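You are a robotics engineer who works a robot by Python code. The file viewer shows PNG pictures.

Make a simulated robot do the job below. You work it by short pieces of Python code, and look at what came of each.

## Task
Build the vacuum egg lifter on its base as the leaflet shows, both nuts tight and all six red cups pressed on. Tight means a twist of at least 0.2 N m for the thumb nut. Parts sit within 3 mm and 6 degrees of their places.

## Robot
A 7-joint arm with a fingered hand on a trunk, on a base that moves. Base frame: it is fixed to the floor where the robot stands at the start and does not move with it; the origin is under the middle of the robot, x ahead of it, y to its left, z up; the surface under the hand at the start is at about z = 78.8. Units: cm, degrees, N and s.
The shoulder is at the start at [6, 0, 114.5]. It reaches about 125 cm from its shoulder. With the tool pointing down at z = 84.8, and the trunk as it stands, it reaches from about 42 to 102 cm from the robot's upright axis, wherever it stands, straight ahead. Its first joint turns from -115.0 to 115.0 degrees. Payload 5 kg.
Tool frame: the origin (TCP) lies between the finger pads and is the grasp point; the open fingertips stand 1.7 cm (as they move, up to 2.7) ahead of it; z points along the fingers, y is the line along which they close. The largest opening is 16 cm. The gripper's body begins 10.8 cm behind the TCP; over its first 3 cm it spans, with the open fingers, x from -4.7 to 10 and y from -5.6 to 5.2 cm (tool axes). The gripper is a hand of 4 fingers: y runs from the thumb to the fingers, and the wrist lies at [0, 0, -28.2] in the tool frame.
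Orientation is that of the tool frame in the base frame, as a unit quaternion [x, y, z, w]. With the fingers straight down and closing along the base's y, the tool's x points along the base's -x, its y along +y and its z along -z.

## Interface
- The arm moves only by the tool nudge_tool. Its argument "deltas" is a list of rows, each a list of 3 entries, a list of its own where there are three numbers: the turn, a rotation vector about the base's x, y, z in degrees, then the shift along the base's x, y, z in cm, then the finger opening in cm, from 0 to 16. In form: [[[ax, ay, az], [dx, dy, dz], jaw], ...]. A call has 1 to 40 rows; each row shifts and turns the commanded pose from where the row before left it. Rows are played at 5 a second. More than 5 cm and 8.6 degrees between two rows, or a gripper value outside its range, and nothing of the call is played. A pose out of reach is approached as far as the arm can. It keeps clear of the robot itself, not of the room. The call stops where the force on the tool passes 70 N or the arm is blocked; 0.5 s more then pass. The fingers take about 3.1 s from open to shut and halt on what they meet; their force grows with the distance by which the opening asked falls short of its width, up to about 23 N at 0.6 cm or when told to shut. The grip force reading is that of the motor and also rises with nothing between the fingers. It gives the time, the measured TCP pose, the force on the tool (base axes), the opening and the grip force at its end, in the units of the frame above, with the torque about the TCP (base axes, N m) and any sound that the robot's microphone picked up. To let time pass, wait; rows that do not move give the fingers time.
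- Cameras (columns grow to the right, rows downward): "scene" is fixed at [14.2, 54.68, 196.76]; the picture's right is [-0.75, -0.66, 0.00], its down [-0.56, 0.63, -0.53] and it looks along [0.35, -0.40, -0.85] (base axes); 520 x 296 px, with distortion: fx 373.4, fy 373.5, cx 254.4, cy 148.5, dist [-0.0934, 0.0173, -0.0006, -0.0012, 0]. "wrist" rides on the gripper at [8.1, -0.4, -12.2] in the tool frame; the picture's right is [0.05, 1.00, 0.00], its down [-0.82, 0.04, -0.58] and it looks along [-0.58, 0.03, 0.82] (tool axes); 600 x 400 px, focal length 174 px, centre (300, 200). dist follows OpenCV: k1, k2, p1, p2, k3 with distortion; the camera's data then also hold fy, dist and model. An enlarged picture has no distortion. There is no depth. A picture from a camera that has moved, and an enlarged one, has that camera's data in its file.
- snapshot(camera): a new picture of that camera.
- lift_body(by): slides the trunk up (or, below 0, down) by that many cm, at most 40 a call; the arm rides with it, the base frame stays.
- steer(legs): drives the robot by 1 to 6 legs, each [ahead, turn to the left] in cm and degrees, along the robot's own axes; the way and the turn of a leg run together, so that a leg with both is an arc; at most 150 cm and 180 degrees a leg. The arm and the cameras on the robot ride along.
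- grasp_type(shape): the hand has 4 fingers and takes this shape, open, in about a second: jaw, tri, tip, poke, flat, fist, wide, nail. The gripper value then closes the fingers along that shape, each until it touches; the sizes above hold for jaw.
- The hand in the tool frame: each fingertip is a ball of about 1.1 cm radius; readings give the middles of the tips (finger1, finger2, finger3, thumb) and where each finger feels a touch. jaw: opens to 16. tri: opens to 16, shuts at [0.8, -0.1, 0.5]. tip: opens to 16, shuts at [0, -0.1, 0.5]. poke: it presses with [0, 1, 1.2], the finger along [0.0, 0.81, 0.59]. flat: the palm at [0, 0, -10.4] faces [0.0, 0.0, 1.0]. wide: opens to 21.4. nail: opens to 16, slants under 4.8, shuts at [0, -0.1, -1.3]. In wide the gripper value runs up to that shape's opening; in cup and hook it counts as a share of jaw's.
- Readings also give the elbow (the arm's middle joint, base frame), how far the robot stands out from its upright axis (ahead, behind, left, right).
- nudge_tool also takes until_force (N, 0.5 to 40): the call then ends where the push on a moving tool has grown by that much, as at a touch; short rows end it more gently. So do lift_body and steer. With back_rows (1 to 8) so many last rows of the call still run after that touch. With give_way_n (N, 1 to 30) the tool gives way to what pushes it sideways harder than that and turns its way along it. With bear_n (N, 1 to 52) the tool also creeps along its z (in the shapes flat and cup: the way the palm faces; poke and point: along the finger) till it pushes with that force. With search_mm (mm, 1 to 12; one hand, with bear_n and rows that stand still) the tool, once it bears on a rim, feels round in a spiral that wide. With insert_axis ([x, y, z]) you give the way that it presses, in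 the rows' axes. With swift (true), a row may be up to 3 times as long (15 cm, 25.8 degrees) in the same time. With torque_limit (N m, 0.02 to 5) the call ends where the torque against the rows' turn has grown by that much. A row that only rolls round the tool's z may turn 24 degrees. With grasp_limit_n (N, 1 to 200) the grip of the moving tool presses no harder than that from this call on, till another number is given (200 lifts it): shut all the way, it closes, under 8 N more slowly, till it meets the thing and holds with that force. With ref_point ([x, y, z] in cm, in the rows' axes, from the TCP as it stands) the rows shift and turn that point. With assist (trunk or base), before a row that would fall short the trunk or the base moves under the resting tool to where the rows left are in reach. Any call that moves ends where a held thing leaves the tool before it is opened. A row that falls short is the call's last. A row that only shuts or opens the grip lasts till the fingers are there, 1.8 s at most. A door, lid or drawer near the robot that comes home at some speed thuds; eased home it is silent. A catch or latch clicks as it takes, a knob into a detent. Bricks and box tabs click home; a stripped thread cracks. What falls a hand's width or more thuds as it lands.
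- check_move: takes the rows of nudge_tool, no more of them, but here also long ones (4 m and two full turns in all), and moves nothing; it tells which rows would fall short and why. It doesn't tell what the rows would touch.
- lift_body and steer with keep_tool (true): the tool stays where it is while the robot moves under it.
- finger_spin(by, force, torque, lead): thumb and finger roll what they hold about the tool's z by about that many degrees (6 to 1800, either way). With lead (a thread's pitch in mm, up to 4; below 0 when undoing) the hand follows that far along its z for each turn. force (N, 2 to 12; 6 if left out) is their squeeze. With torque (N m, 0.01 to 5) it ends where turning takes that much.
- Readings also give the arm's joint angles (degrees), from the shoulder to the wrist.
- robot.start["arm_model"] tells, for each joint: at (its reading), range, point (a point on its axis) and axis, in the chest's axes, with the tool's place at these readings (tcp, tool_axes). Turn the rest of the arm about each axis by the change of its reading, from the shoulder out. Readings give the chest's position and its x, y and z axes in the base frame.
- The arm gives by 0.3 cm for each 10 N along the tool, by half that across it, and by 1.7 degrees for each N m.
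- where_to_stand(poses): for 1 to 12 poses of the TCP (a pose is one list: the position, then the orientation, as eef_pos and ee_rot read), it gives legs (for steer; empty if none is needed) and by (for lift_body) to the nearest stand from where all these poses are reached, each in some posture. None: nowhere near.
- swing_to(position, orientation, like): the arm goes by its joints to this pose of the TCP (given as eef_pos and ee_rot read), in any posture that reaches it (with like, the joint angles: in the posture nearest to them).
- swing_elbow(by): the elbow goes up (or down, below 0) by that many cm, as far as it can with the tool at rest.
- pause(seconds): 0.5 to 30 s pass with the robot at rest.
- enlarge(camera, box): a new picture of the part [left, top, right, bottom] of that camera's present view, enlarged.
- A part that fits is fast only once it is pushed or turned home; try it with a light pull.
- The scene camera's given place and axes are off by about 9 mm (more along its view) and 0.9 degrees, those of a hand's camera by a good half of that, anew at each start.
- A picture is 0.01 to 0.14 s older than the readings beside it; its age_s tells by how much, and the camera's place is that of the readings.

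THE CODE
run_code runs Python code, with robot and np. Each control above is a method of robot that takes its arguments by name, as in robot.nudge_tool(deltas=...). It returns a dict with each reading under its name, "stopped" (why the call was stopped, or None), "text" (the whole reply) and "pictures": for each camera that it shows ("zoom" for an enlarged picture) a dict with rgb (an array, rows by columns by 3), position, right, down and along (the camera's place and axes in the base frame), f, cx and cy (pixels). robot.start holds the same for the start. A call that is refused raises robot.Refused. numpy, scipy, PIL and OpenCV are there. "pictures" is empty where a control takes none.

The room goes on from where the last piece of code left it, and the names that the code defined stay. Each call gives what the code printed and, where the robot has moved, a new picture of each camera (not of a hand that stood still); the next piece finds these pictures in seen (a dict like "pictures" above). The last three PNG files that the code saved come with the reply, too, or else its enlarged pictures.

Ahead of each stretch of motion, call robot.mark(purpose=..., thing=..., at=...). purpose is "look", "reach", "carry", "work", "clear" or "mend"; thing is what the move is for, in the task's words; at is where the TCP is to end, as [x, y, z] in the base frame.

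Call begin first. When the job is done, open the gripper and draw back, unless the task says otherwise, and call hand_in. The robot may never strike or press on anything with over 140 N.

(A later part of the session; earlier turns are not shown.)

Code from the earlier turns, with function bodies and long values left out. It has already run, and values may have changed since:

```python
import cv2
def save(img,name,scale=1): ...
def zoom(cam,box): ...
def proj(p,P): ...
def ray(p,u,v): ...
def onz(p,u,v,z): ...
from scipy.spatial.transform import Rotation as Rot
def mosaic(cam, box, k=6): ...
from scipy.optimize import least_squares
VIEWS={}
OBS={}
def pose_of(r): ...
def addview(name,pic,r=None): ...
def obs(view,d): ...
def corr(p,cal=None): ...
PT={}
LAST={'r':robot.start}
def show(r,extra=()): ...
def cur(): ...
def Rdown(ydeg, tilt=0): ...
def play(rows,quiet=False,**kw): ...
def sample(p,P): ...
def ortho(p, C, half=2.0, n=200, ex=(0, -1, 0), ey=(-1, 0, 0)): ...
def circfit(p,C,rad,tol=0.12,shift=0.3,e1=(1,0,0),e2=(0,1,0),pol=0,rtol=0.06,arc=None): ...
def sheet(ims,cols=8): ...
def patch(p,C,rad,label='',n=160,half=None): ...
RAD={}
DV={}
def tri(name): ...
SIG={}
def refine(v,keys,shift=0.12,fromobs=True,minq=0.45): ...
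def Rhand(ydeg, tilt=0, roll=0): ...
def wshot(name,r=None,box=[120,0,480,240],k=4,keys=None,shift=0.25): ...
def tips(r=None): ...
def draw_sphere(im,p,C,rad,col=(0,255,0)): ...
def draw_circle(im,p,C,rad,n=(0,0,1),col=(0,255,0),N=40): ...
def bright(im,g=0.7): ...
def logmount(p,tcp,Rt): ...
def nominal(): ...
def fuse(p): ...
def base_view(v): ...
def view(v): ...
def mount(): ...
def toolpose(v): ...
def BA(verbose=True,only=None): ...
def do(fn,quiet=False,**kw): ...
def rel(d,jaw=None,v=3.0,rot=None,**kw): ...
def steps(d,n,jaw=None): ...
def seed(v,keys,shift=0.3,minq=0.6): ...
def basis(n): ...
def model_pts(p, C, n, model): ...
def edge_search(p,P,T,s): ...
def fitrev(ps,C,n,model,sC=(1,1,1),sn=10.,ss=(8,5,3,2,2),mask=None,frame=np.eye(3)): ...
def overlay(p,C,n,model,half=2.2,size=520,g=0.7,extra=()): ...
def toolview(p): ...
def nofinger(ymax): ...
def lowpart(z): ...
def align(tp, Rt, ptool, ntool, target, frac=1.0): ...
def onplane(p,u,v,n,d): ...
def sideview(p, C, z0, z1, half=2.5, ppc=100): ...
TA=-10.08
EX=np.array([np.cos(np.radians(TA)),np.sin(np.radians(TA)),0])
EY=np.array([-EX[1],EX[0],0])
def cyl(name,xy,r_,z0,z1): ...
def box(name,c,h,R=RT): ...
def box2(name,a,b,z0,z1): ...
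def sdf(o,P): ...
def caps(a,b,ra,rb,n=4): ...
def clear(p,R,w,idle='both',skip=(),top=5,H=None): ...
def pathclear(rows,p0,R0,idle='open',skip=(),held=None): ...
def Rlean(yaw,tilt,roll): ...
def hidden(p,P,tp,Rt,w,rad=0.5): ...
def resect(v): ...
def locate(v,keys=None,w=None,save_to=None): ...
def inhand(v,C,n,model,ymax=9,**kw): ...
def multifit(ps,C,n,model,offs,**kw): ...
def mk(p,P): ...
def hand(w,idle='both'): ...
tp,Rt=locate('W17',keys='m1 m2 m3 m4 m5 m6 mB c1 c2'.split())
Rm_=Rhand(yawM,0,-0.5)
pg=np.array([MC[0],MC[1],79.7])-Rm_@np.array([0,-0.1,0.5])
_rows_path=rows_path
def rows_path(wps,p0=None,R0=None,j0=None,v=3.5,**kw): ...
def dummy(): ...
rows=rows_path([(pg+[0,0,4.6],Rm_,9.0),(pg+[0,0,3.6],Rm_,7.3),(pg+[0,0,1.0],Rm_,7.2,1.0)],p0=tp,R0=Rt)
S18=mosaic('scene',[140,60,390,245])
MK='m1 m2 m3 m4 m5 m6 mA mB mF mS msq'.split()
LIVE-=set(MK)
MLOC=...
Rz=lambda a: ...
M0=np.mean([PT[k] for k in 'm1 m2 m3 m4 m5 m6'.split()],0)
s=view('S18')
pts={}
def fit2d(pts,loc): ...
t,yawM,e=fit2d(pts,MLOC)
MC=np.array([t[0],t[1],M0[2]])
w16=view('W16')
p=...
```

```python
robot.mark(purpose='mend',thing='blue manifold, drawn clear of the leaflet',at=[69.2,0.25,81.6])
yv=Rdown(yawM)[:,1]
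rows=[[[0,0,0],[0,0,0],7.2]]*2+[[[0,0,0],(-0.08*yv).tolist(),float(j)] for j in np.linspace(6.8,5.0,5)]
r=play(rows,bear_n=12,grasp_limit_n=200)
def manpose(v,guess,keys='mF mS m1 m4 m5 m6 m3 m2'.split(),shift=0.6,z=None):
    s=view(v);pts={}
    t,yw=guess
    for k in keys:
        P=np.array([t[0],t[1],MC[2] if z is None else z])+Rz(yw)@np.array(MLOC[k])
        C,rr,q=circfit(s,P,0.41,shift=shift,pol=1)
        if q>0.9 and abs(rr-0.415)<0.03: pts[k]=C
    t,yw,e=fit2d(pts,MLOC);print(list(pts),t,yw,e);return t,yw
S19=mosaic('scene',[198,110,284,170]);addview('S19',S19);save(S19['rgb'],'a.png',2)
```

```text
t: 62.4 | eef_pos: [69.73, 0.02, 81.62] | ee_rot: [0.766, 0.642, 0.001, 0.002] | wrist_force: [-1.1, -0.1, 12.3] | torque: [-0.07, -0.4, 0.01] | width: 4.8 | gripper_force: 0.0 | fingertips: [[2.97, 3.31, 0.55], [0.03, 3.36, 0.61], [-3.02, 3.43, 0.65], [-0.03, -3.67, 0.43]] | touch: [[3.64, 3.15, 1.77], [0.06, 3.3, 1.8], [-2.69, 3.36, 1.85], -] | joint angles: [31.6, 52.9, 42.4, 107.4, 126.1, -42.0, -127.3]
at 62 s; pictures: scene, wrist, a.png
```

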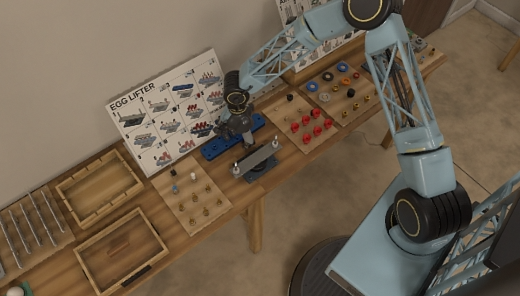

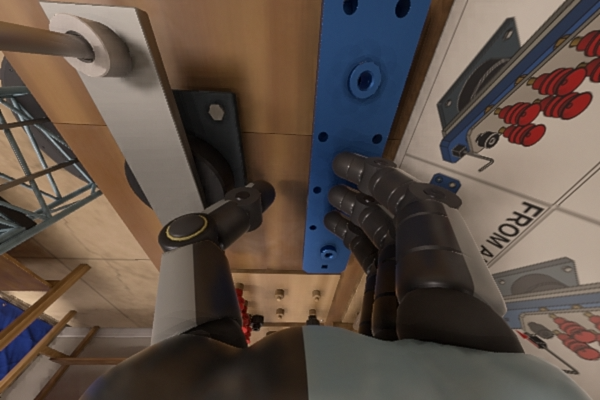

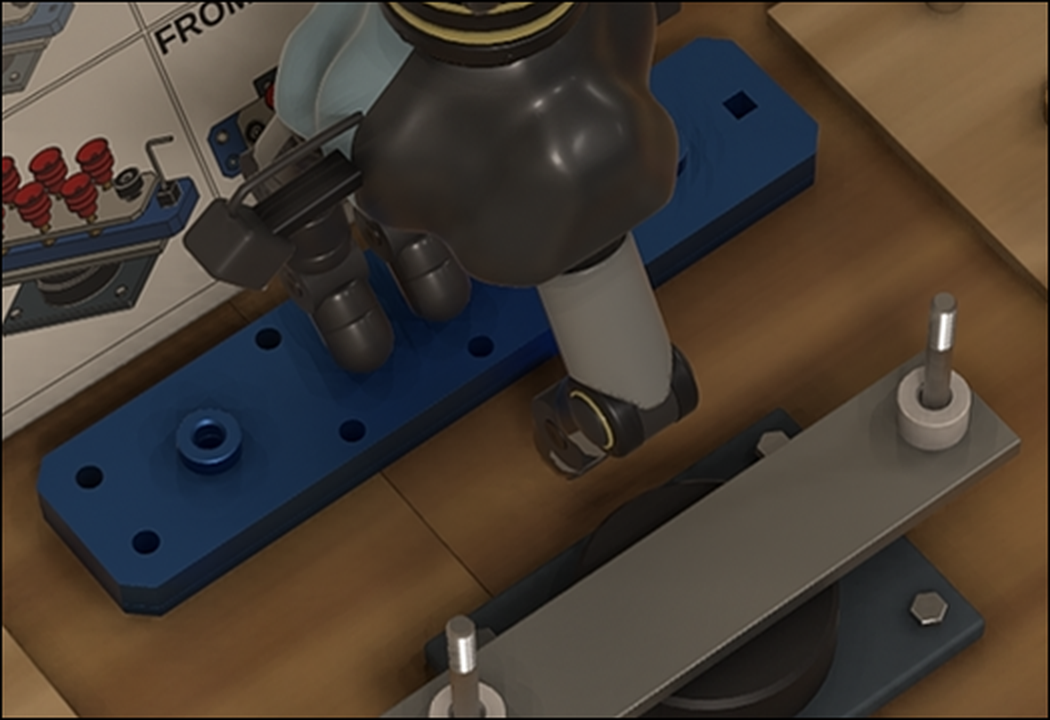

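```python
print(manpose('S19',(MC[:2],yawM),keys='mF mS m1 m4 m5'.split(),shift=0.3))
from scipy.optimize import minimize
def plane_img(p,x,half=(5,4.5),n=200):
    off,lean,yw=x;R=Rz(TA+yw);u=R@np.array([np.sin(np.radians(lean)),0,np.cos(np.radians(lean))])
    C=np.array([77.296,-9.036,78.3])+EY*10+EX*off+u*6
    return cv2.GaussianBlur(cv2.cvtColor(ortho(p,C,half,n,ex=-R[:,1],ey=-u),cv2.COLOR_RGB2GRAY).astype(np.float32),(0,0),1.5)
A,B=view('S0'),view('W16')
def cost(x):
    a=plane_img(A,x);b=plane_img(B,x);m=cv2.erode((b>25).astype(np.uint8),np.ones((9,9)))>0
    return -np.corrcoef(a[m],b[m])[0,1]
best=min((minimize(cost,[o,29.4,0],method='Nelder-Mead',options=dict(initial_simplex=np.array([o,29.4,0])+np.vstack([np.zeros(3),np.diag([.2,1,1])]),xatol=.01,fatol=1e-4)) for o in (-.4,0)),key=lambda s:s.fun)
print(best.x,best.fun)
off,lean,yw=best.x;u=Rz(TA)@np.array([np.sin(np.radians(lean)),0,np.cos(np.radians(lean))]);nn=np.cross(EY,u)
b0=np.array([77.296,-9.036,78.3])+EX*off
box('leaflet',b0+EY*21.05+u*15+nn*0.2,[0.2,21.05,15],np.stack([nn,EY,u],1))
_hand2=hand
def hand(w,idle='both'):
    H=_hand2(w,idle)
    for k in ('fingertip','finger')+(('idle1','idle3') if idle=='jaw' else ()):
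        A=H[k];A[:,3]=np.interp(A[:,2],[-10,-5.4,-1.5,0.5],[1.5,1.35,1.12,1.1])
    return H
for roll in (0,3,5,7):
    R=Rhand(yawM,0,roll);p=np.array([MC[0],MC[1],80])-R@np.array([0,0,0.5])
    p[2]+=78.3-(p+R@[0,-4.9,1.85])[2];f=p+R@np.array([0,4.4,0.62]);p-=yv*((f-MC)@yv-4.15);f=p+R@np.array([0,4.4,0.62])
    print(roll,p,'finger z',f[2].round(2),clear(p,R,7.0,'jaw',top=6,skip=['table']))
pt=toolview(VIEWS['W18']);im=bright(pt['rgb']);H=hand(7.24,'jaw')
for k in ('idle1','thumbtip'):
    for s_ in H[k][[0,3,5]]: draw_sphere(im,pt,s_[:3],s_[3])
save(im,'a.png',1.3)
```

```text
['mF', 'mS', 'm1', 'm4', 'm5'] [73.438 -0.881] -9.514493882969369 [0.003 0.002 0.002 0.001 0.004]
(array([73.438, -0.881]), np.float64(-9.514493882969369))
[-0.4   30.553 -0.232] -0.9964760824614664
0 [73.206 -0.85  80.15 ] finger z 79.53 [(-0.14, 'idle3', 'leaflet'), (-0.11, 'finger', 'leaflet'), (-0.11, 'fingertip', 'leaflet'), (-0.08, 'idle1', 'leaflet'), (-0.05, 'fingertip', 'man'), (-0.05, 'idle1', 'man')]
3 [73.18  -0.846 80.404] finger z 80.02 [(-0.02, 'fingertip', 'man'), (-0.02, 'idle1', 'man'), (-0.02, 'idle3', 'man'), (0.24, 'idle3', 'leaflet'), (0.27, 'finger', 'leaflet'), (0.27, 'fingertip', 'leaflet')]
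5 [73.17  -0.844 80.57 ] finger z 80.34 [(0.09, 'fingertip', 'man'), (0.09, 'idle1', 'man'), (0.09, 'idle3', 'man'), (0.49, 'idle3', 'leaflet'), (0.52, 'finger', 'leaflet'), (0.52, 'fingertip', 'leaflet')]
7 [73.164 -0.843 80.733] finger z 80.65 [(0.27, 'fingertip', 'man'), (0.27, 'idle1', 'man'), (0.27, 'idle3', 'man'), (0.59, 'thumbtip', 'man'), (0.74, 'idle3', 'leaflet'), (0.77, 'finger', 'leaflet')]
at 62 s; pictures: a.png
```

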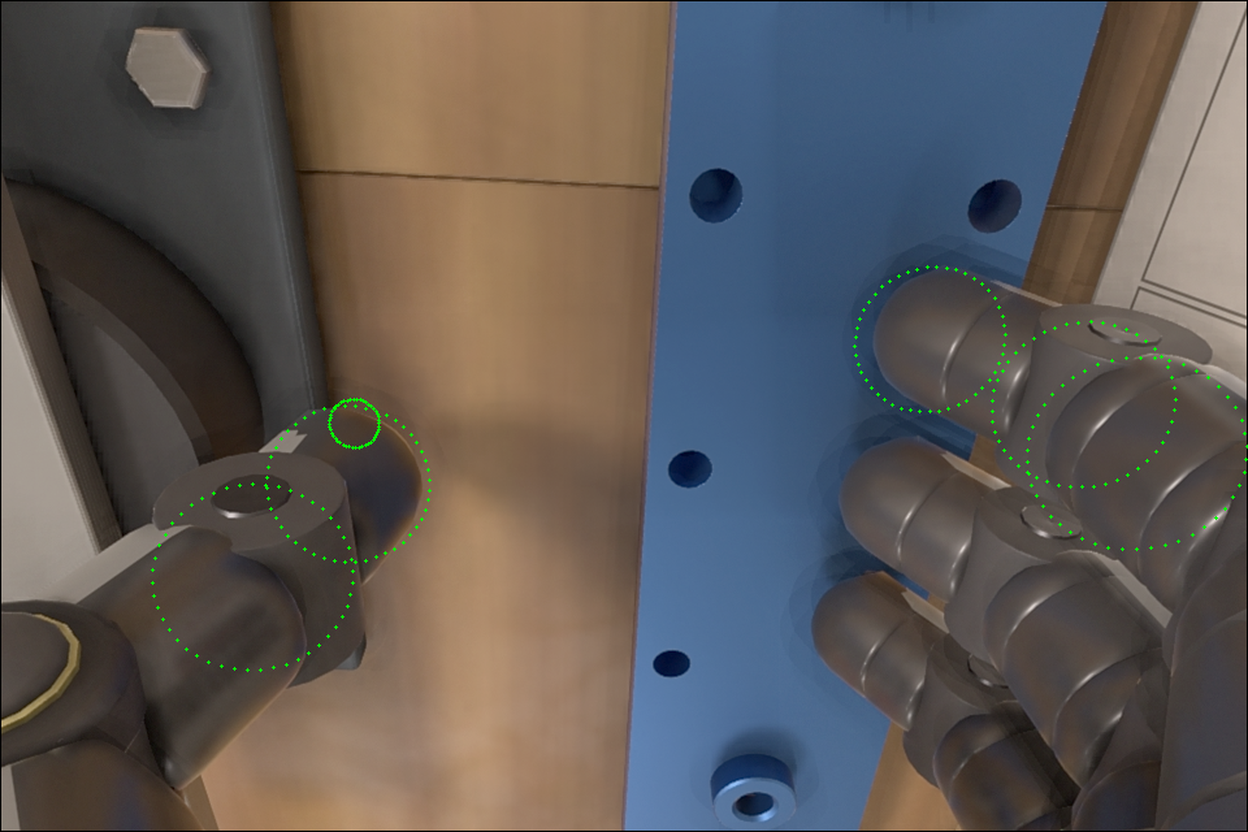

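```python
MC[:2]=[73.438,-0.881];yawM=-9.51;yv=Rdown(yawM)[:,1]
Rh=Rhand(yawM,0,4);ph=MC+yv*4.2-Rh@np.array([0,4.6,0.62]);ph[2]=80.5;print(ph)
tp,Rt=cur()
rows=rows_path([(tp+[0,0,1.0],Rt,5.2,1.0),(ph+[0,0,2.2],Rh,7.0,1.6)],p0=tp-[0,0,0.3],R0=Rt)
r=play(rows)
def manobs(v,MCn,yw,tag):
    # the manifold's holes as landmarks of its present place
    for k,l in MLOC.items():
        if k in ('msq',): continue
        kk=k+tag;PT[kk]=np.array(MCn)+Rz(yw)@np.array(l);RAD[kk]=RAD[k];OBS.setdefault(kk,{})
    return [k+tag for k in 'm1 m2 m3 m4 m5 m6 mF mS'.split()]
ks=manobs(None,MC,yawM,'_b')
p=wshot('W20',box=[200,0,430,270],k=4)
tp,Rt=locate('W20',keys=ks);print(tips())
save(bright(p['rgb']),'a.png',0.9)
```

```text
[73.012 -0.81  80.5  ]
t: 63.9 | eef_pos: [73.09, -0.77, 82.63] | ee_rot: [0.763, 0.646, 0.019, 0.021] | wrist_force: [-0.1, -0.4, -0.3] | torque: [-0.02, 0.02, 0.03] | width: 6.87 | gripper_force: 0.1 | fingertips: [[3.02, 4.56, 0.67], [-0.04, 4.5, 0.55], [-3.06, 4.48, 0.68], [0.01, -4.71, 0.4]] | joint angles: [31.8, 53.2, 42.9, 104.7, 124.6, -41.8, -128.1]
W20 n 6 rms 0.09 dropped [] DV [-0.045 -0.044  0.022  0.027 -0.021 -0.005] tcp [73.076 -0.817 82.633]
[[78.116  1.452 82.225]
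 [77.545 -1.555 82.335]
 [77.035 -4.531 82.199]
 [68.476  0.013 81.964]]
at 64 s; pictures: scene, wrist, a.png
```

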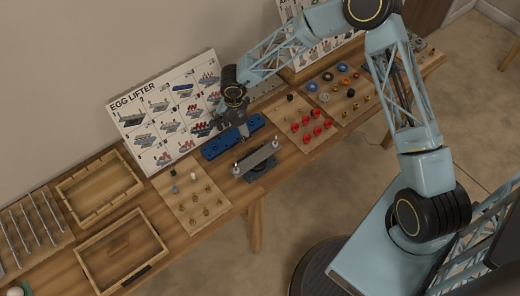

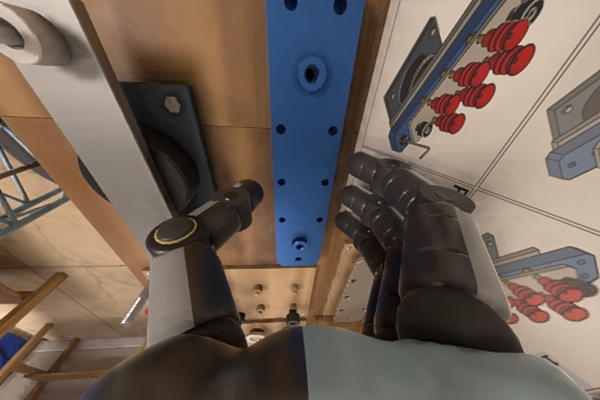

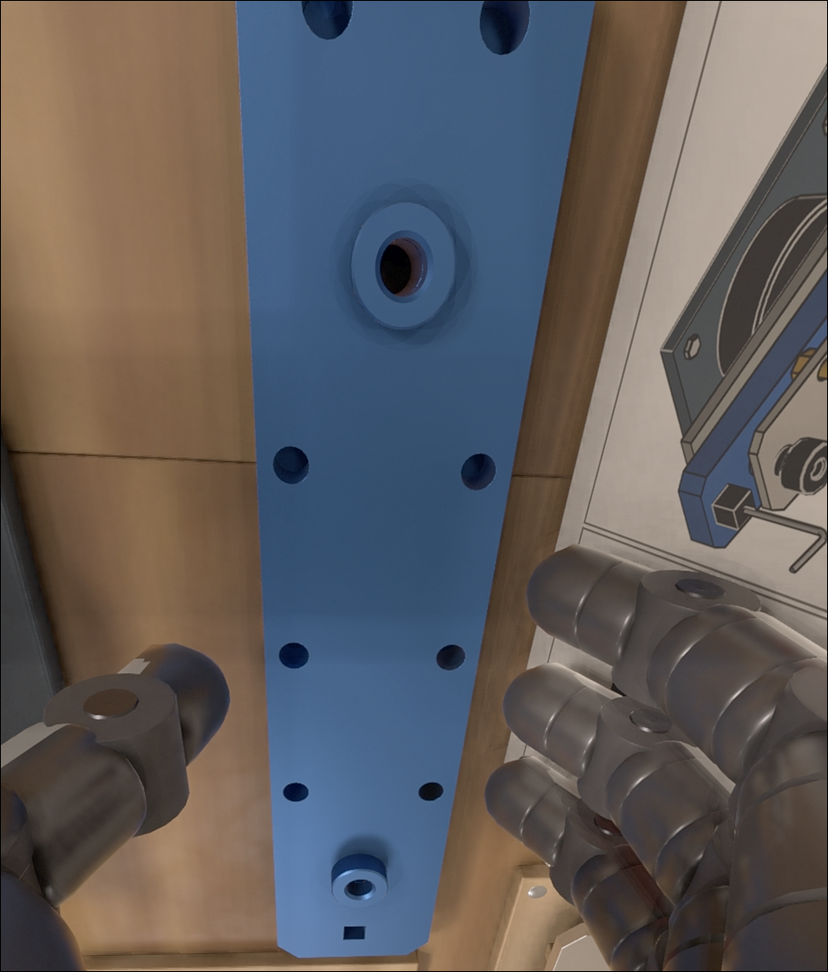

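```python
r=play(steps([-0.03,0,-1.2],2)+steps([0,0,-0.9],4),until_force=2.5)
tp,Rt=cur()
if tp[2]<80.9:
    p2=tp-1.3*yv;p2[2]=80.25
    r=play(rows_path([(p2,Rhand(yawM,0,0.3),7.0)],v=0.4,ease=False),until_force=12)
p=wshot('W21',box=[200,0,430,270],k=4)
save(bright(p['rgb']),'a.png',0.9)
```

```text
t: 65.6 | eef_pos: [73.09, -0.85, 80.47] | ee_rot: [0.763, 0.645, 0.02, 0.022] | wrist_force: [0.3, 0.7, 0.1] | torque: [-0.01, 0.02, -0.02] | width: 6.88 | gripper_force: 0.0 | fingertips: [[3.02, 4.56, 0.67], [-0.04, 4.5, 0.55], [-3.06, 4.48, 0.68], [0.01, -4.71, 0.4]] | joint angles: [31.0, 54.8, 41.6, 104.5, 122.8, -40.4, -126.8]
t: 66.9 | eef_pos: [71.73, -0.71, 80.32] | ee_rot: [0.764, 0.646, 0.001, 0.0] | wrist_force: [0.0, -0.8, 0.7] | torque: [-0.02, -0.04, -0.03] | width: 7.02 | gripper_force: 0.0 | fingertips: [[3.05, 4.57, 0.55], [-0.05, 4.6, 0.68], [-2.97, 4.6, 0.77], [0.01, -4.71, 0.4]] | touch: [[2.99, 3.56, 0.55], [-0.03, 3.67, 0.56], [-3.07, 3.56, 0.69], -] | joint angles: [31.5, 55.5, 42.5, 104.1, 125.7, -43.3, -129.2]
at 67 s; pictures: scene, wrist, a.png
```

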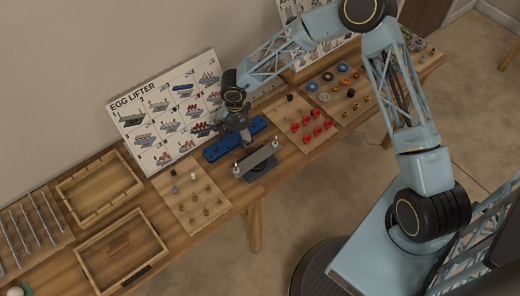

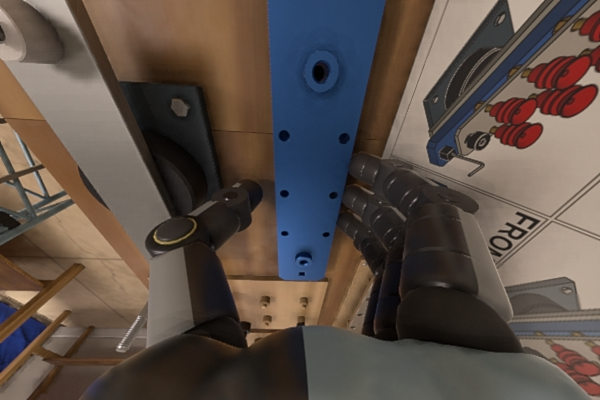

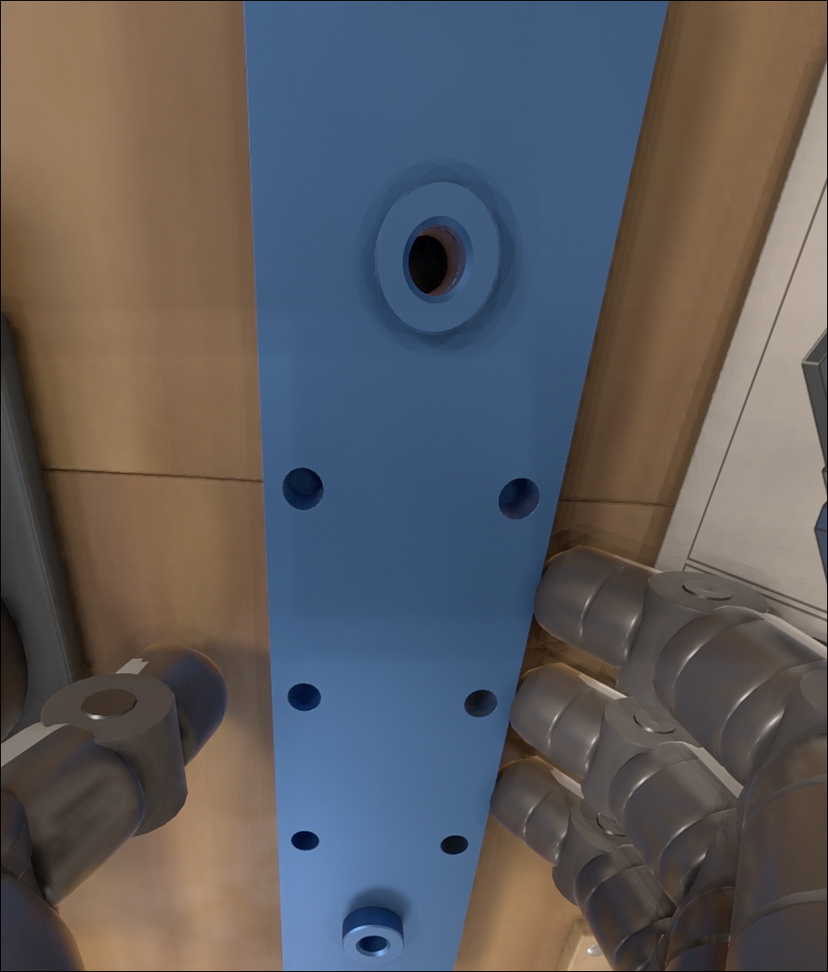

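```python
robot.mark(purpose='reach',thing='blue manifold',at=[72.1,-0.77,80.15])
d=0.4*yv+[0,0,-0.15]
r=play([[[0,0,0],(d/2).tolist(),6.6],[[0,0,0],(d/2).tolist(),6.2],[[0,0,0],[0,0,0],4.5]],grasp_limit_n=18)
robot.mark(purpose='carry',thing='blue manifold onto the studs',at=[59.6,2.2,85.6])
r=play(steps([-0.1,0,0.5],1)+steps([-0.5,0.1,2.0],2))
p=wshot('W22',box=[230,0,400,280],k=6)
save(bright(p['rgb']),'a.png',0.6)
```

```text
t: 68.1 | eef_pos: [72.18, -0.62, 80.12] | ee_rot: [0.764, 0.646, 0.001, 0.0] | wrist_force: [-0.2, -0.5, -0.1] | torque: [0.01, 0.02, -0.02] | width: 5.67 | gripper_force: 17.8 | fingertips: [[2.98, 4.02, 0.58], [0.03, 3.88, 0.58], [-3.02, 4.02, 0.61], [-0.01, -3.76, 0.29]] | touch: [[2.96, 3.14, 0.6], [-0.09, 3.03, 0.65], [-2.99, 3.14, 0.61], [-0.1, -2.89, 0.31]] | joint angles: [31.4, 56.0, 42.5, 103.4, 125.7, -43.6, -129.5]
t: 69.7 | eef_pos: [71.38, -0.54, 82.83] | ee_rot: [0.764, 0.646, 0.001, 0.0] | wrist_force: [-0.8, 0.3, -0.1] | torque: [0.02, 0.05, 0.04] | width: 4.44 | gripper_force: 0.1 | fingertips: [[3.03, 3.34, 0.71], [-0.07, 3.19, 0.65], [-3.01, 3.2, 0.63], [0.04, -3.44, 0.47]] | joint angles: [32.4, 53.4, 43.8, 104.8, 127.5, -44.5, -130.2] | stopped in row 3: the held thing left the tool; the commanded pose is now the measured one
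at 70 s; pictures: scene, wrist, a.png
```

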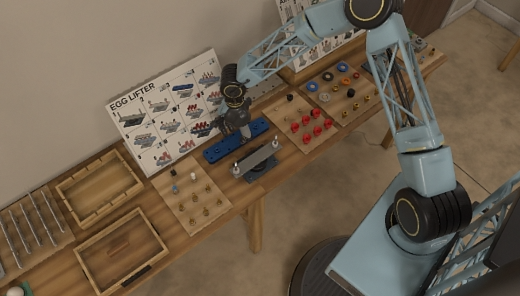

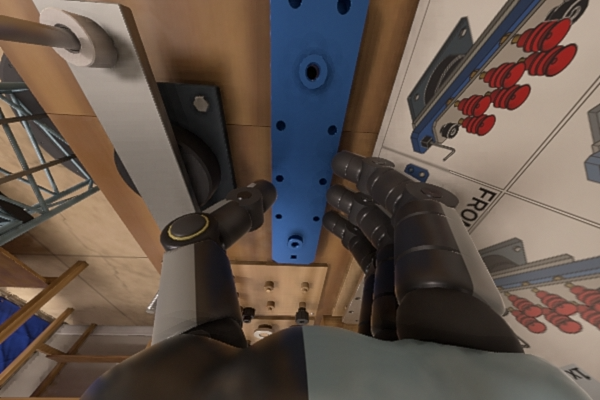

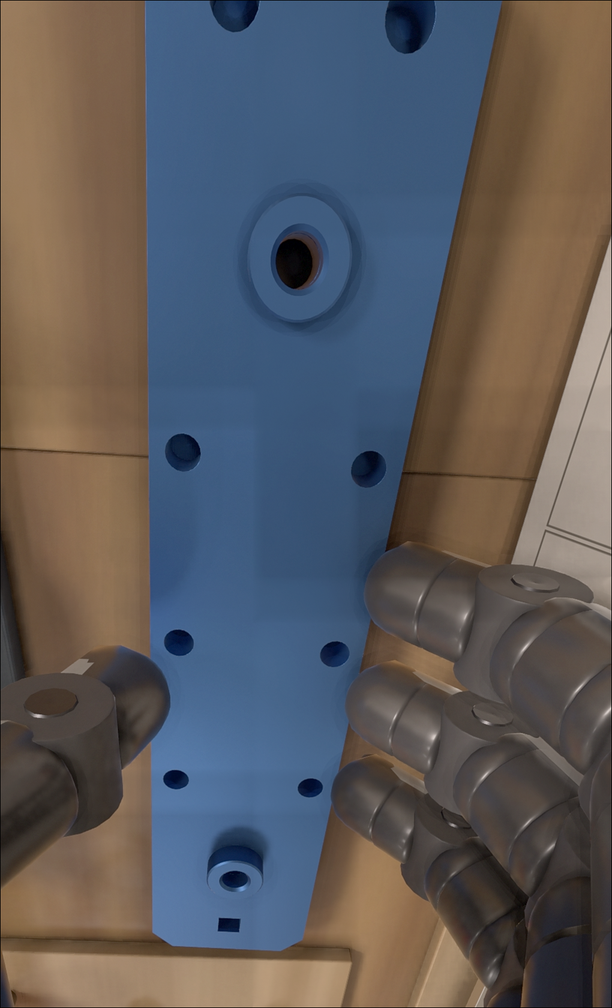

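```python
S22=mosaic('scene',[198,110,284,170]);addview('S22',S22)
p=view('W22');tp,Rt=toolpose('W22')
pts={k:onz(p,uv[0]/.6,uv[1]/.6,MC[2]) for k,uv in dict(m4=(183,452),m1=(368,469),m5=(178,642),m2=(334,653),m6=(175,779),m3=(310,787)).items()}
g=fit2d(pts,MLOC);print(g)
t,yawM=manpose('S22',g[:2],keys='mF mS m1 m4 m5'.split(),shift=0.3);MC[:2]=t
ks=manobs(None,MC,yawM,'_c');tp,Rt=locate('W22',keys=ks)
box('man',[t[0],t[1],79.05],[3.0,13.9,0.8],Rz(yawM));cyl('bossA',MC+Rz(yawM)@[0,8.8,0],1.1,79,80.6);cyl('bossB',MC+Rz(yawM)@[0,-8.8,0],1.1,79,80.6)
Rg=Rhand(yawM,0,2.0);pg=MC-Rg@np.array([0,0.0,0.5]);pg[2]=80.25;print(pg,clear(pg,Rg,6.9,'jaw',top=8))
save(S22['rgb'],'a.png',2)
```

```text
(array([71.427, -0.442]), np.float64(-11.767944623698536), array([0.024, 0.021, 0.006, 0.019, 0.007, 0.025]))
['mF', 'mS', 'm1', 'm4'] [71.462 -0.462] -11.700520602749727 [0.002 0.    0.005 0.004]
W22 n 5 rms 0.07 dropped [] DV [ 0.017 -0.01  -0.023 -0.001  0.013 -0.004] tcp [71.448 -0.582 82.872]
[71.445 -0.458 80.25 ] [(-0.08, 'thumbtip', 'table'), (0.15, 'fingertip', 'man'), (0.15, 'idle1', 'man'), (0.15, 'idle3', 'man'), (0.33, 'thumbtip', 'man'), (0.48, 'fingertip', 'table'), (0.48, 'idle1', 'table'), (0.48, 'idle3', 'table')]
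at 70 s; pictures: a.png
```

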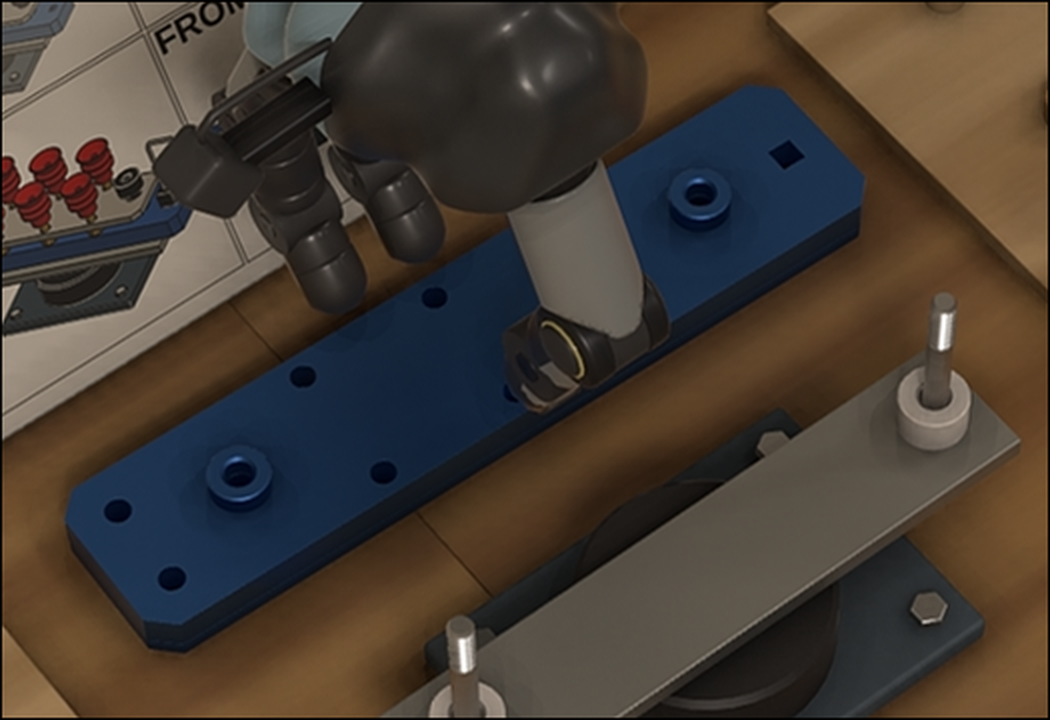

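```python
robot.mark(purpose='mend',thing='blue manifold, gripped anew',at=pg.tolist())
rows=rows_path([(pg+[0,0,2.0],Rg,6.9),(pg+[0,0,0.5],Rg,6.9,0.8)],p0=tp,R0=Rt)
r=play(rows)
r=play(steps([0,0,-0.8],5),until_force=3)
r=play([[[0,0,0],[0,0,0],6.2],[[0,0,0],[0,0,0],4.5],[[0,0,0],[0,0,0],4.5]],grasp_limit_n=15,bear_n=4)
p=wshot('W23',box=[230,110,400,250],k=6)
save(bright(p['rgb']),'a.png',1.0)
```

```text
t: 71.2 | eef_pos: [71.34, -0.5, 80.62] | ee_rot: [0.774, 0.633, 0.01, 0.013] | wrist_force: [0.4, -0.5, -0.5] | torque: [-0.03, 0.01, 0.03] | width: 6.77 | gripper_force: 0.1 | fingertips: [[3.04, 4.52, 0.69], [0.02, 4.36, 0.63], [-3.05, 4.41, 0.55], [0.01, -4.57, 0.42]] | joint angles: [30.7, 54.0, 41.2, 105.9, 124.3, -40.8, -125.1]
t: 72.5 | eef_pos: [71.5, -0.34, 80.03] | ee_rot: [0.774, 0.633, 0.009, 0.014] | wrist_force: [-1.0, 0.0, 0.2] | torque: [-0.02, 0.04, 0.04] | width: 6.77 | gripper_force: 0.1 | fingertips: [[3.04, 4.52, 0.69], [0.02, 4.36, 0.63], [-3.05, 4.41, 0.55], [0.01, -4.57, 0.42]] | touch: [-, -, -, [0.65, -5.19, 1.72]] | joint angles: [30.4, 54.5, 40.8, 105.7, 123.8, -40.5, -124.7]
t: 73.7 | eef_pos: [71.54, -0.43, 79.84] | ee_rot: [0.775, 0.632, 0.007, 0.011] | wrist_force: [0.4, 1.4, 2.1] | mean force: [-1.51, 0.48, 3.22] | torque: [0.03, 0.22, 0.0] | width: 5.7 | gripper_force: 15.3 | fingertips: [[3.04, 3.91, 0.56], [-0.03, 3.8, 0.64], [-3.03, 3.91, 0.58], [0.06, -3.86, 0.32]] | touch: [[2.96, 3.09, 0.64], [0.0, 2.95, 0.59], [-2.98, 3.04, 0.57], [0.11, -3.32, 0.73]] | joint angles: [30.5, 54.8, 41.0, 105.6, 124.0, -40.8, -125.0]
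at 74 s; pictures: scene, wrist, a.png
```

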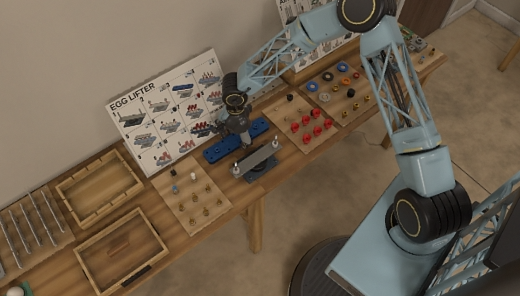

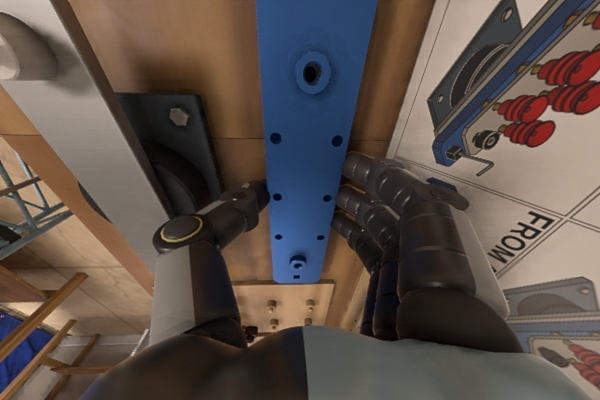

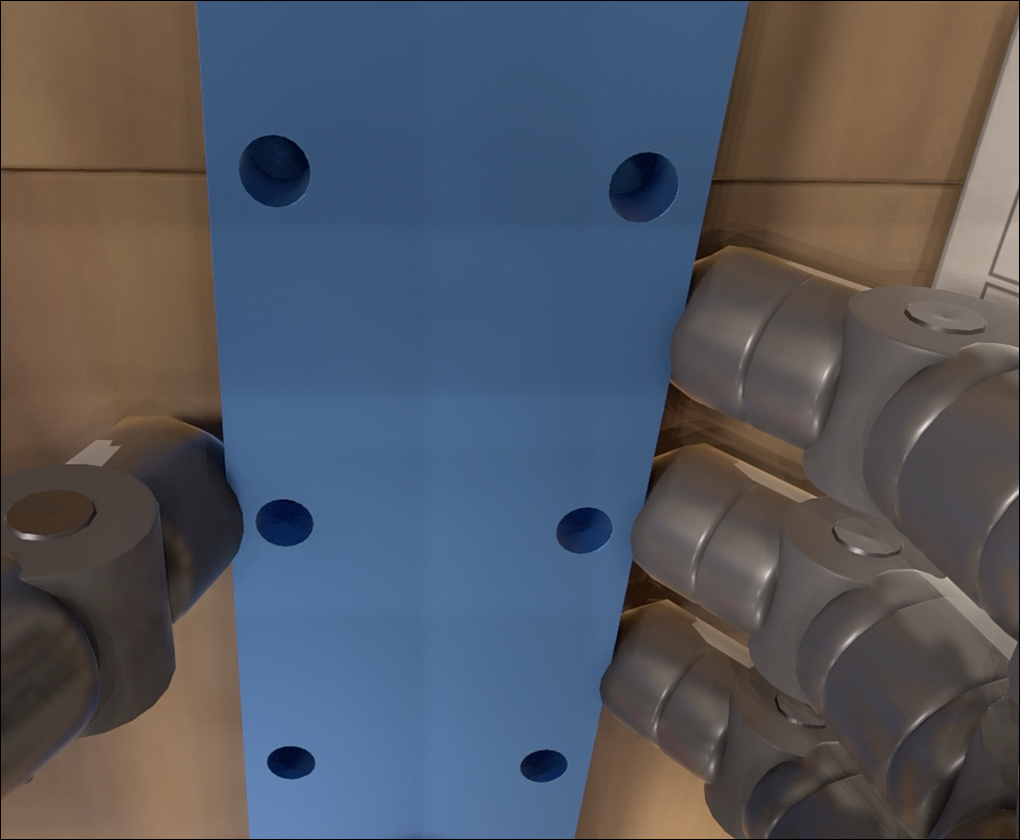

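```python
robot.mark(purpose='carry',thing='blue manifold onto the studs',at=[59.6,2.2,85.6])
r=play(steps([0,0,1.2],3)+steps([0,0,0],2))
p=wshot('W24',box=[230,0,400,290],k=6)
def rigidfit(ps,C,R,loc,keys,shift=0.3,sC=0.5,sR=3.0,rads=None,verbose=True):
    # pose of a part with round holes in its top face; ps: pictures
    if isinstance(ps,dict): ps=[ps]
    C=np.array(C,float);C0=C.copy();R0=R.copy()
    for sh in (shift,0.06):
        O=[]
        for i,p in enumerate(ps):
            for k in keys[i] if isinstance(keys[0],list) else keys:
                P=C+R@np.array(loc[k]);uv=proj(p,P)[0]
                if not(5<uv[0]<p['rgb'].shape[1]-5 and 5<uv[1]<p['rgb'].shape[0]-5): continue
                rd=(rads or {}).get(k,RAD[k][0])
                Cc,rr,q=circfit(p,P,rd,shift=sh,e1=R[:,0],e2=R[:,1],pol=1,rtol=0.03)
                if q>0.8 and abs(rr-rd)<0.04: O.append((i,k,proj(p,Cc)[0]))
        def f(x):
            R2=Rot.from_rotvec(np.radians(x[3:])).as_matrix()@R0
            return np.concatenate([(proj(ps[i],C0+x[:3]+R2@np.array(loc[k]))[0]-uv)/0.4 for i,k,uv in O]+[x[:3]/sC,x[3:]/sR])
        s=least_squares(f,np.zeros(6),loss='soft_l1',x_scale=[.02]*3+[.2]*3)
        C=C0+s.x[:3];R=Rot.from_rotvec(np.radians(s.x[3:])).as_matrix()@R0
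    if verbose: print([(i,k) for i,k,_ in O],'rms px %.2f'%(0.4*np.sqrt(np.mean(f(s.x)[:-6]**2))))
    return C,R
tp23,Rt23=toolpose('W23')
Cm0=(MC-tp23)@Rt23;Rm0=Rt23.T@Rz(yawM);print(Cm0)
K6='m1 m2 m3 m4 m5 m6'.split()
Ca,Ra=rigidfit(toolview(VIEWS['W23']),Cm0,Rm0,MLOC,K6,shift=0.4)
Cb,Rb=rigidfit(toolview(VIEWS['W24']),Ca,Ra,MLOC,K6+['mF','mS'])
eul=lambda R:Rot.from_matrix(R).as_rotvec(degrees=True)
print(Ca,eul(Ra@Rm0.T),Cb,eul(Rb@Rm0.T))
save(bright(p['rgb']),'a.png',0.5)
```

```text
t: 74.9 | eef_pos: [71.47, -0.5, 81.07] | ee_rot: [0.774, 0.633, 0.008, 0.015] | wrist_force: [0.1, 0.5, -5.3] | mean force: [0.18, 0.14, -6.09] | torque: [-0.01, -0.01, -0.02] | width: 5.66 | gripper_force: 15.0 | fingertips: [[3.04, 3.91, 0.56], [-0.03, 3.8, 0.64], [-3.03, 3.91, 0.58], [0.06, -3.86, 0.32]] | touch: [[3.0, 2.98, 0.57], [-0.01, 3.03, 0.57], [-3.03, 2.99, 0.59], [0.05, -3.02, 0.38]] | joint angles: [31.0, 53.8, 41.7, 106.0, 124.3, -41.2, -125.1]
[-0.06  -0.003  0.017]
[(0, 'm1'), (0, 'm2'), (0, 'm3'), (0, 'm4'), (0, 'm5'), (0, 'm6')] rms px 0.03
[(0, 'm1'), (0, 'm2'), (0, 'm3'), (0, 'm4'), (0, 'm5'), (0, 'm6')] rms px 0.04
[-0.043  0.065  0.067] [ 0.    -0.032  0.004] [-0.046  0.07   0.128] [-0.173 -0.096 -0.022]
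at 75 s; pictures: scene, wrist, a.png
```

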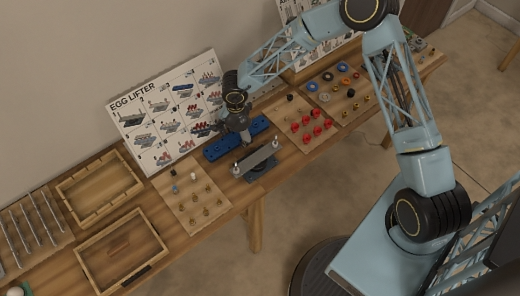

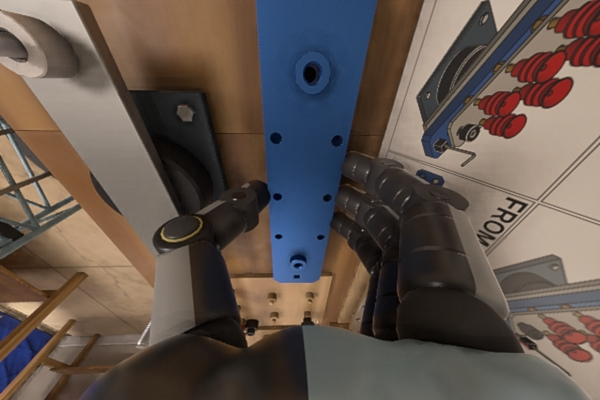

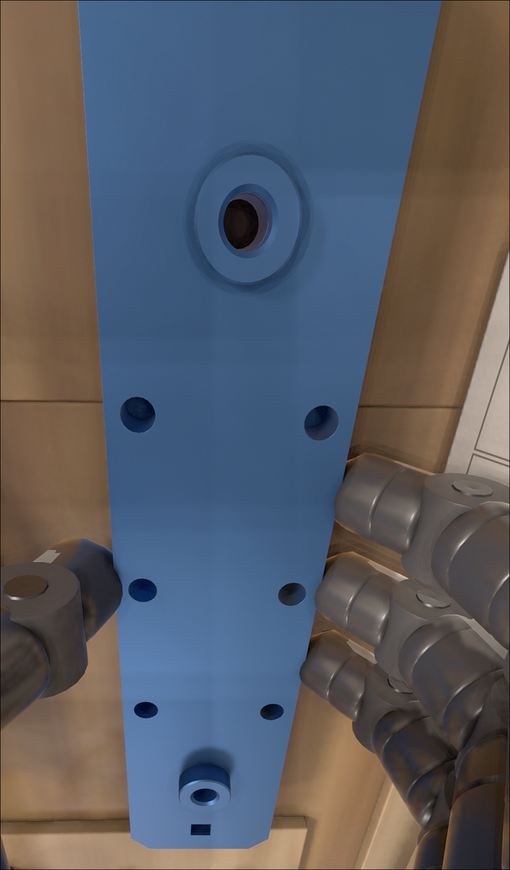

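```python
r=play(steps([-0.5,0.1,3.0],4),grasp_limit_n=21)
p=wshot('W25',box=[230,90,400,280],k=6)
Cc_,Rc_=rigidfit(toolview(VIEWS['W25']),Cb,Rb,MLOC,K6)
print(Cc_,eul(Rc_@Rm0.T));dummy()
```

```text
t: 76.1 | eef_pos: [70.83, -0.34, 83.95] | ee_rot: [0.774, 0.633, 0.008, 0.015] | wrist_force: [-0.7, 0.8, -5.0] | torque: [-0.02, 0.01, -0.02] | width: 5.55 | gripper_force: 21.5 | fingertips: [[3.04, 3.91, 0.56], [-0.03, 3.8, 0.64], [-3.02, 3.83, 0.62], [0.06, -3.86, 0.32]] | touch: [[2.96, 2.97, 0.54], [0.05, 2.97, 0.59], [-3.02, 3.01, 0.64], [0.05, -3.0, 0.42]] | joint angles: [32.7, 51.4, 44.1, 107.1, 125.9, -42.9, -126.0]
[(0, 'm1'), (0, 'm2'), (0, 'm3'), (0, 'm4'), (0, 'm5'), (0, 'm6')] rms px 0.03
[-0.048  0.068  0.152] [ 0.193  0.021 -0.045]
at 76 s; pictures: scene, wrist, a.png
```

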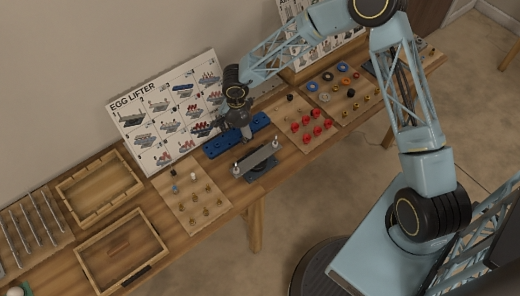

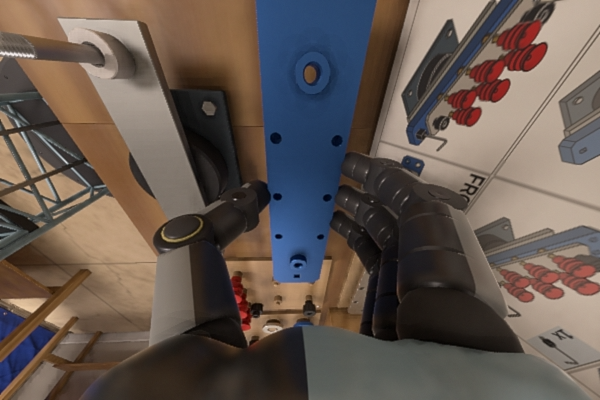

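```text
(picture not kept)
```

```python
STUD=[('s',-1.9,-4.8,0.4),('c',0,0.29,'all')]
for nm,S_,vs in (('L',PT['studL'],('W7','W8','W16')),('R',PT['studR'],('W6','W8','W9','W14','W16'))):
    Cs,ns,q=fitrev([view(v) for v in vs],S_,[0,0,1],STUD,sn=0.02,ss=(3,2,2));print(nm,Cs,q)
    if nm=='L': SL=Cs
    else: SR=Cs
BC=(SL+SR)/2;yawB=np.degrees(np.arctan2(*(SL-SR)[[1,0]]))-90;print(BC,yawB,np.linalg.norm(SL-SR))
def toolfor(Cw,Rw,Ch,Rh):
    Rt=Rw@Rh.T;return np.array(Cw)-Rt@Ch,Rt
tp,Rt=toolpose('W25')
ph,Rh=toolfor([BC[0],BC[1],90.85],Rz(yawB),Cc_,Rc_);print(ph)
rows=rows_path([([69,0.1,89.5],None,4.5),([65.5,1,91.7],Rh,4.5),(ph+[0.8,0,0.7],Rh,4.5),(ph,Rh,4.5)],p0=tp,R0=Rt,v=2.2,round_=0.3)
r=play(rows)
p=wshot('W26',box=[200,0,400,300],k=6)
S26=mosaic('scene',[205,120,300,190]);addview('S26',S26)
save(bright(p['rgb']),'a.png',0.6);save(bright(S26['rgb']),'b.png',2)
```

```text
L [61.053 10.854 88.752] 0.8012820512820513
R [57.97  -6.466 88.808] 0.8596153846153847
[59.512  2.194 88.78 ] -10.095902936988068 17.592308178335472
[59.449  2.255 90.999]
t: 78.6 | eef_pos: [59.68, 2.14, 91.04] | ee_rot: [0.768, 0.64, 0.01, 0.011] | wrist_force: [-0.6, 0.1, -6.7] | torque: [0.0, 0.03, 0.01] | width: 5.55 | gripper_force: 21.0 | fingertips: [[3.04, 3.91, 0.56], [-0.03, 3.8, 0.64], [-3.02, 3.83, 0.62], [0.06, -3.86, 0.32]] | touch: [[2.98, 2.99, 0.58], [0.03, 2.99, 0.65], [-3.03, 3.0, 0.62], [-0.03, -3.08, 0.38]] | joint angles: [39.0, 38.1, 50.9, 123.8, 130.0, -39.3, -123.0]
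at 79 s; pictures: scene, wrist, a.png, b.png
```

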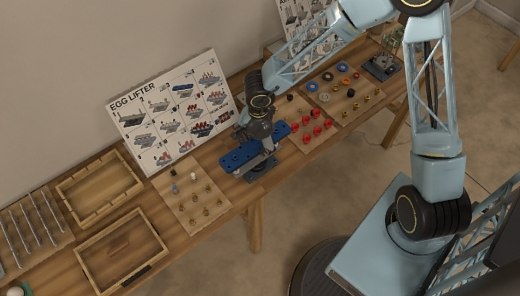

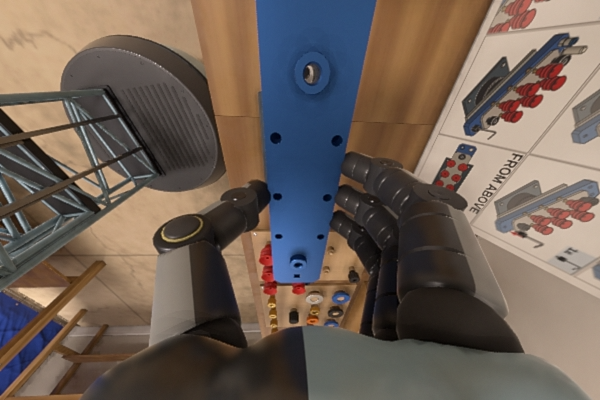

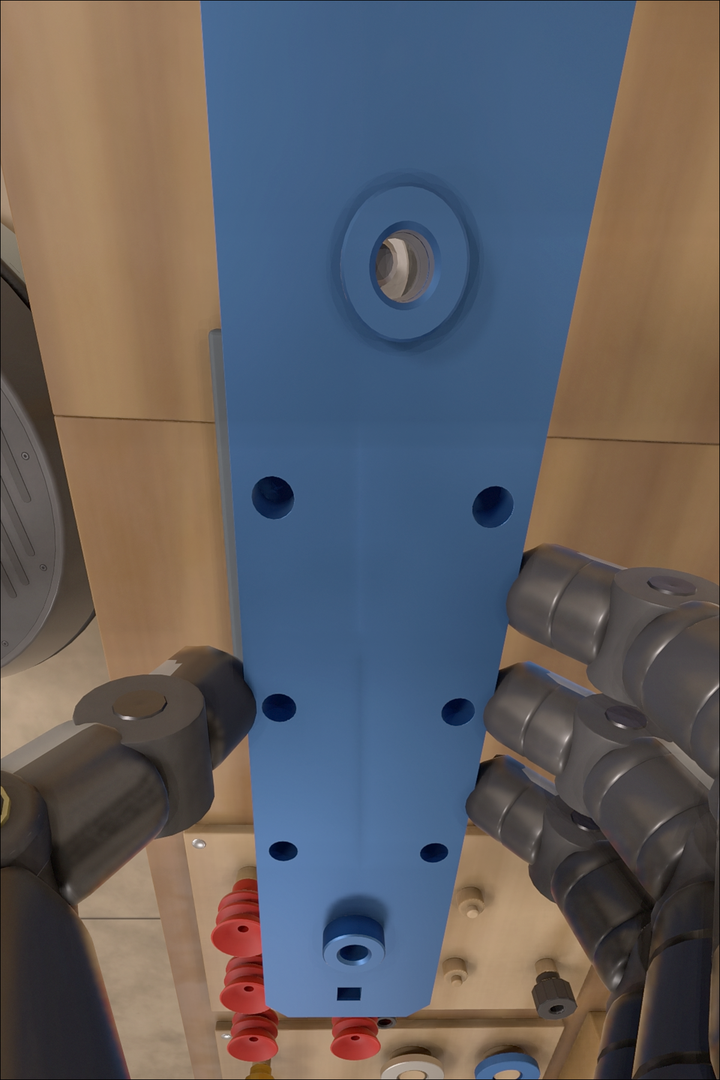

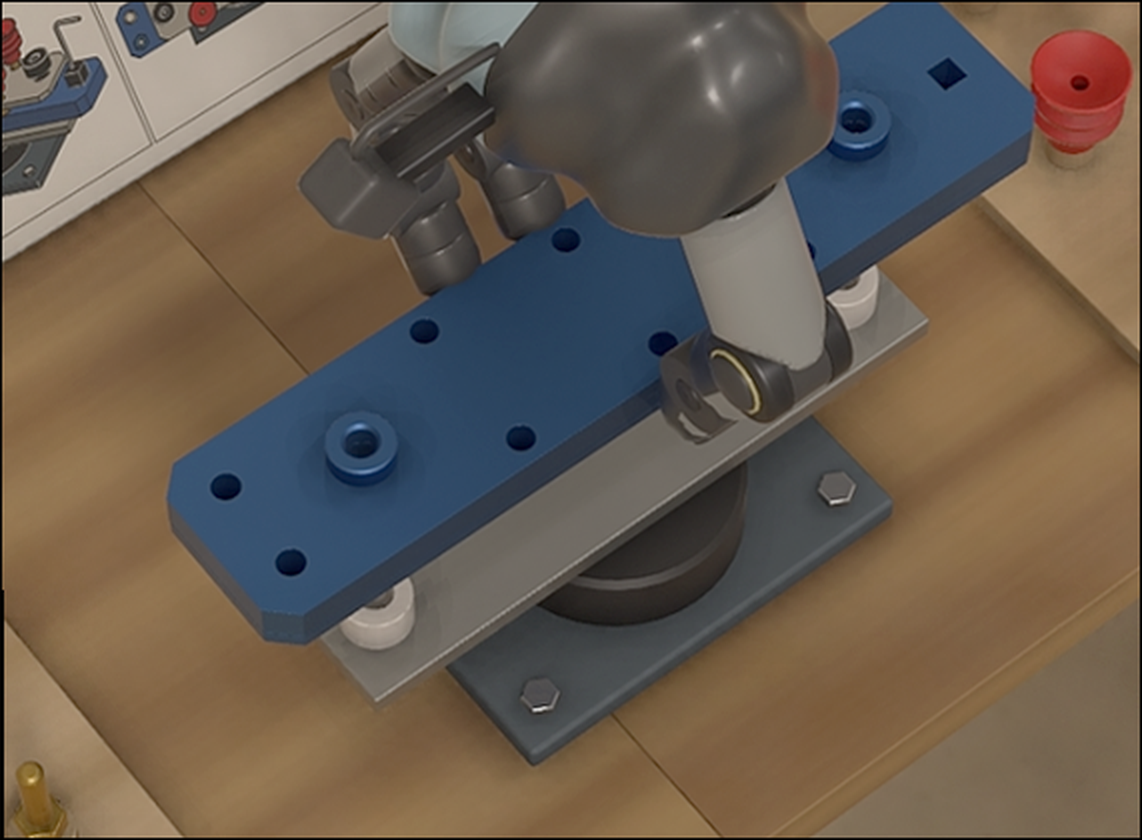

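```python
ims=seed('W26',['c4','c5','c6','c3','o1'],shift=0.4)
obs('W26',dict(srn=np.array((199,843))/.6,nut1=np.array((556,1009))/.6));SIG['srn','W26']=SIG['nut1','W26']=1.5
print(resect('W26'),DV['W26']);tp,Rt=toolpose('W26');print(tp)
Ch,Rhh=rigidfit(toolview(VIEWS['W26']),Cc_,Rc_,MLOC,K6);print(Ch,eul(Rhh@Rm0.T))
Cw=tp+Rt@Ch;Rw=Rt@Rhh;print('wrist only',Cw,eul(Rw@Rz(yawB).T))
C2,R2=rigidfit(view('S26'),Cw,Rw,MLOC,'m1 m2 m4 mF mS mB'.split(),sC=0.15,sR=0.3);print('scene',C2,eul(R2@Rz(yawB).T))
for nm,(C_,R_) in dict(w=(Cw,Rw),s=(C2,R2)).items(): print(nm,C_+R_@[0,8.8,-1.6]-SL,C_+R_@[0,-8.8,-1.6]-SR)
p=view('W26');im=overlay(p,SL,[0,0,1],[('c',0,0.29,'all'),('c',-0.11,0.4,'all'),('c',-4.95,0.53,'all'),('c',-4.95,1.1,'all')],1.0,700,extra=[(Cw+Rw@[0,8.8,0],Rw[:,2],[('c',0.7,0.55,'all'),('c',-1.6,0.43,'all')])])
save(im,'a.png')
```

```text
{'c3': np.float64(0.1924491368218318), 'c4': np.float64(0.07247822208840173), 'c5': np.float64(0.08985578192841656), 'c6': np.float64(0.08265321901961331), 'srn': np.float64(0.2090856415401927), 'nut1': np.float64(1.4946974485408155)} [ 0.002 -0.015 -0.004  0.024  0.005 -0.008]
[59.675  2.106 91.093]
[(0, 'm1'), (0, 'm2'), (0, 'm3'), (0, 'm4'), (0, 'm5'), (0, 'm6')] rms px 0.02
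[-0.048  0.065  0.166] [ 0.083  0.046 -0.072]
wrist only [59.736  2.047 90.929] [ 0.268 -0.192 -0.278]
[(0, 'm1'), (0, 'm2'), (0, 'm4'), (0, 'mF'), (0, 'mS'), (0, 'mB')] rms px 0.04
scene [59.692  2.089 90.913] [ 0.227 -0.233 -0.256]
w [ 0.272 -0.144  0.623] [ 0.187 -0.136  0.476]
s [ 0.226 -0.103  0.601] [ 0.147 -0.096  0.465]
at 79 s; pictures: a.png
```

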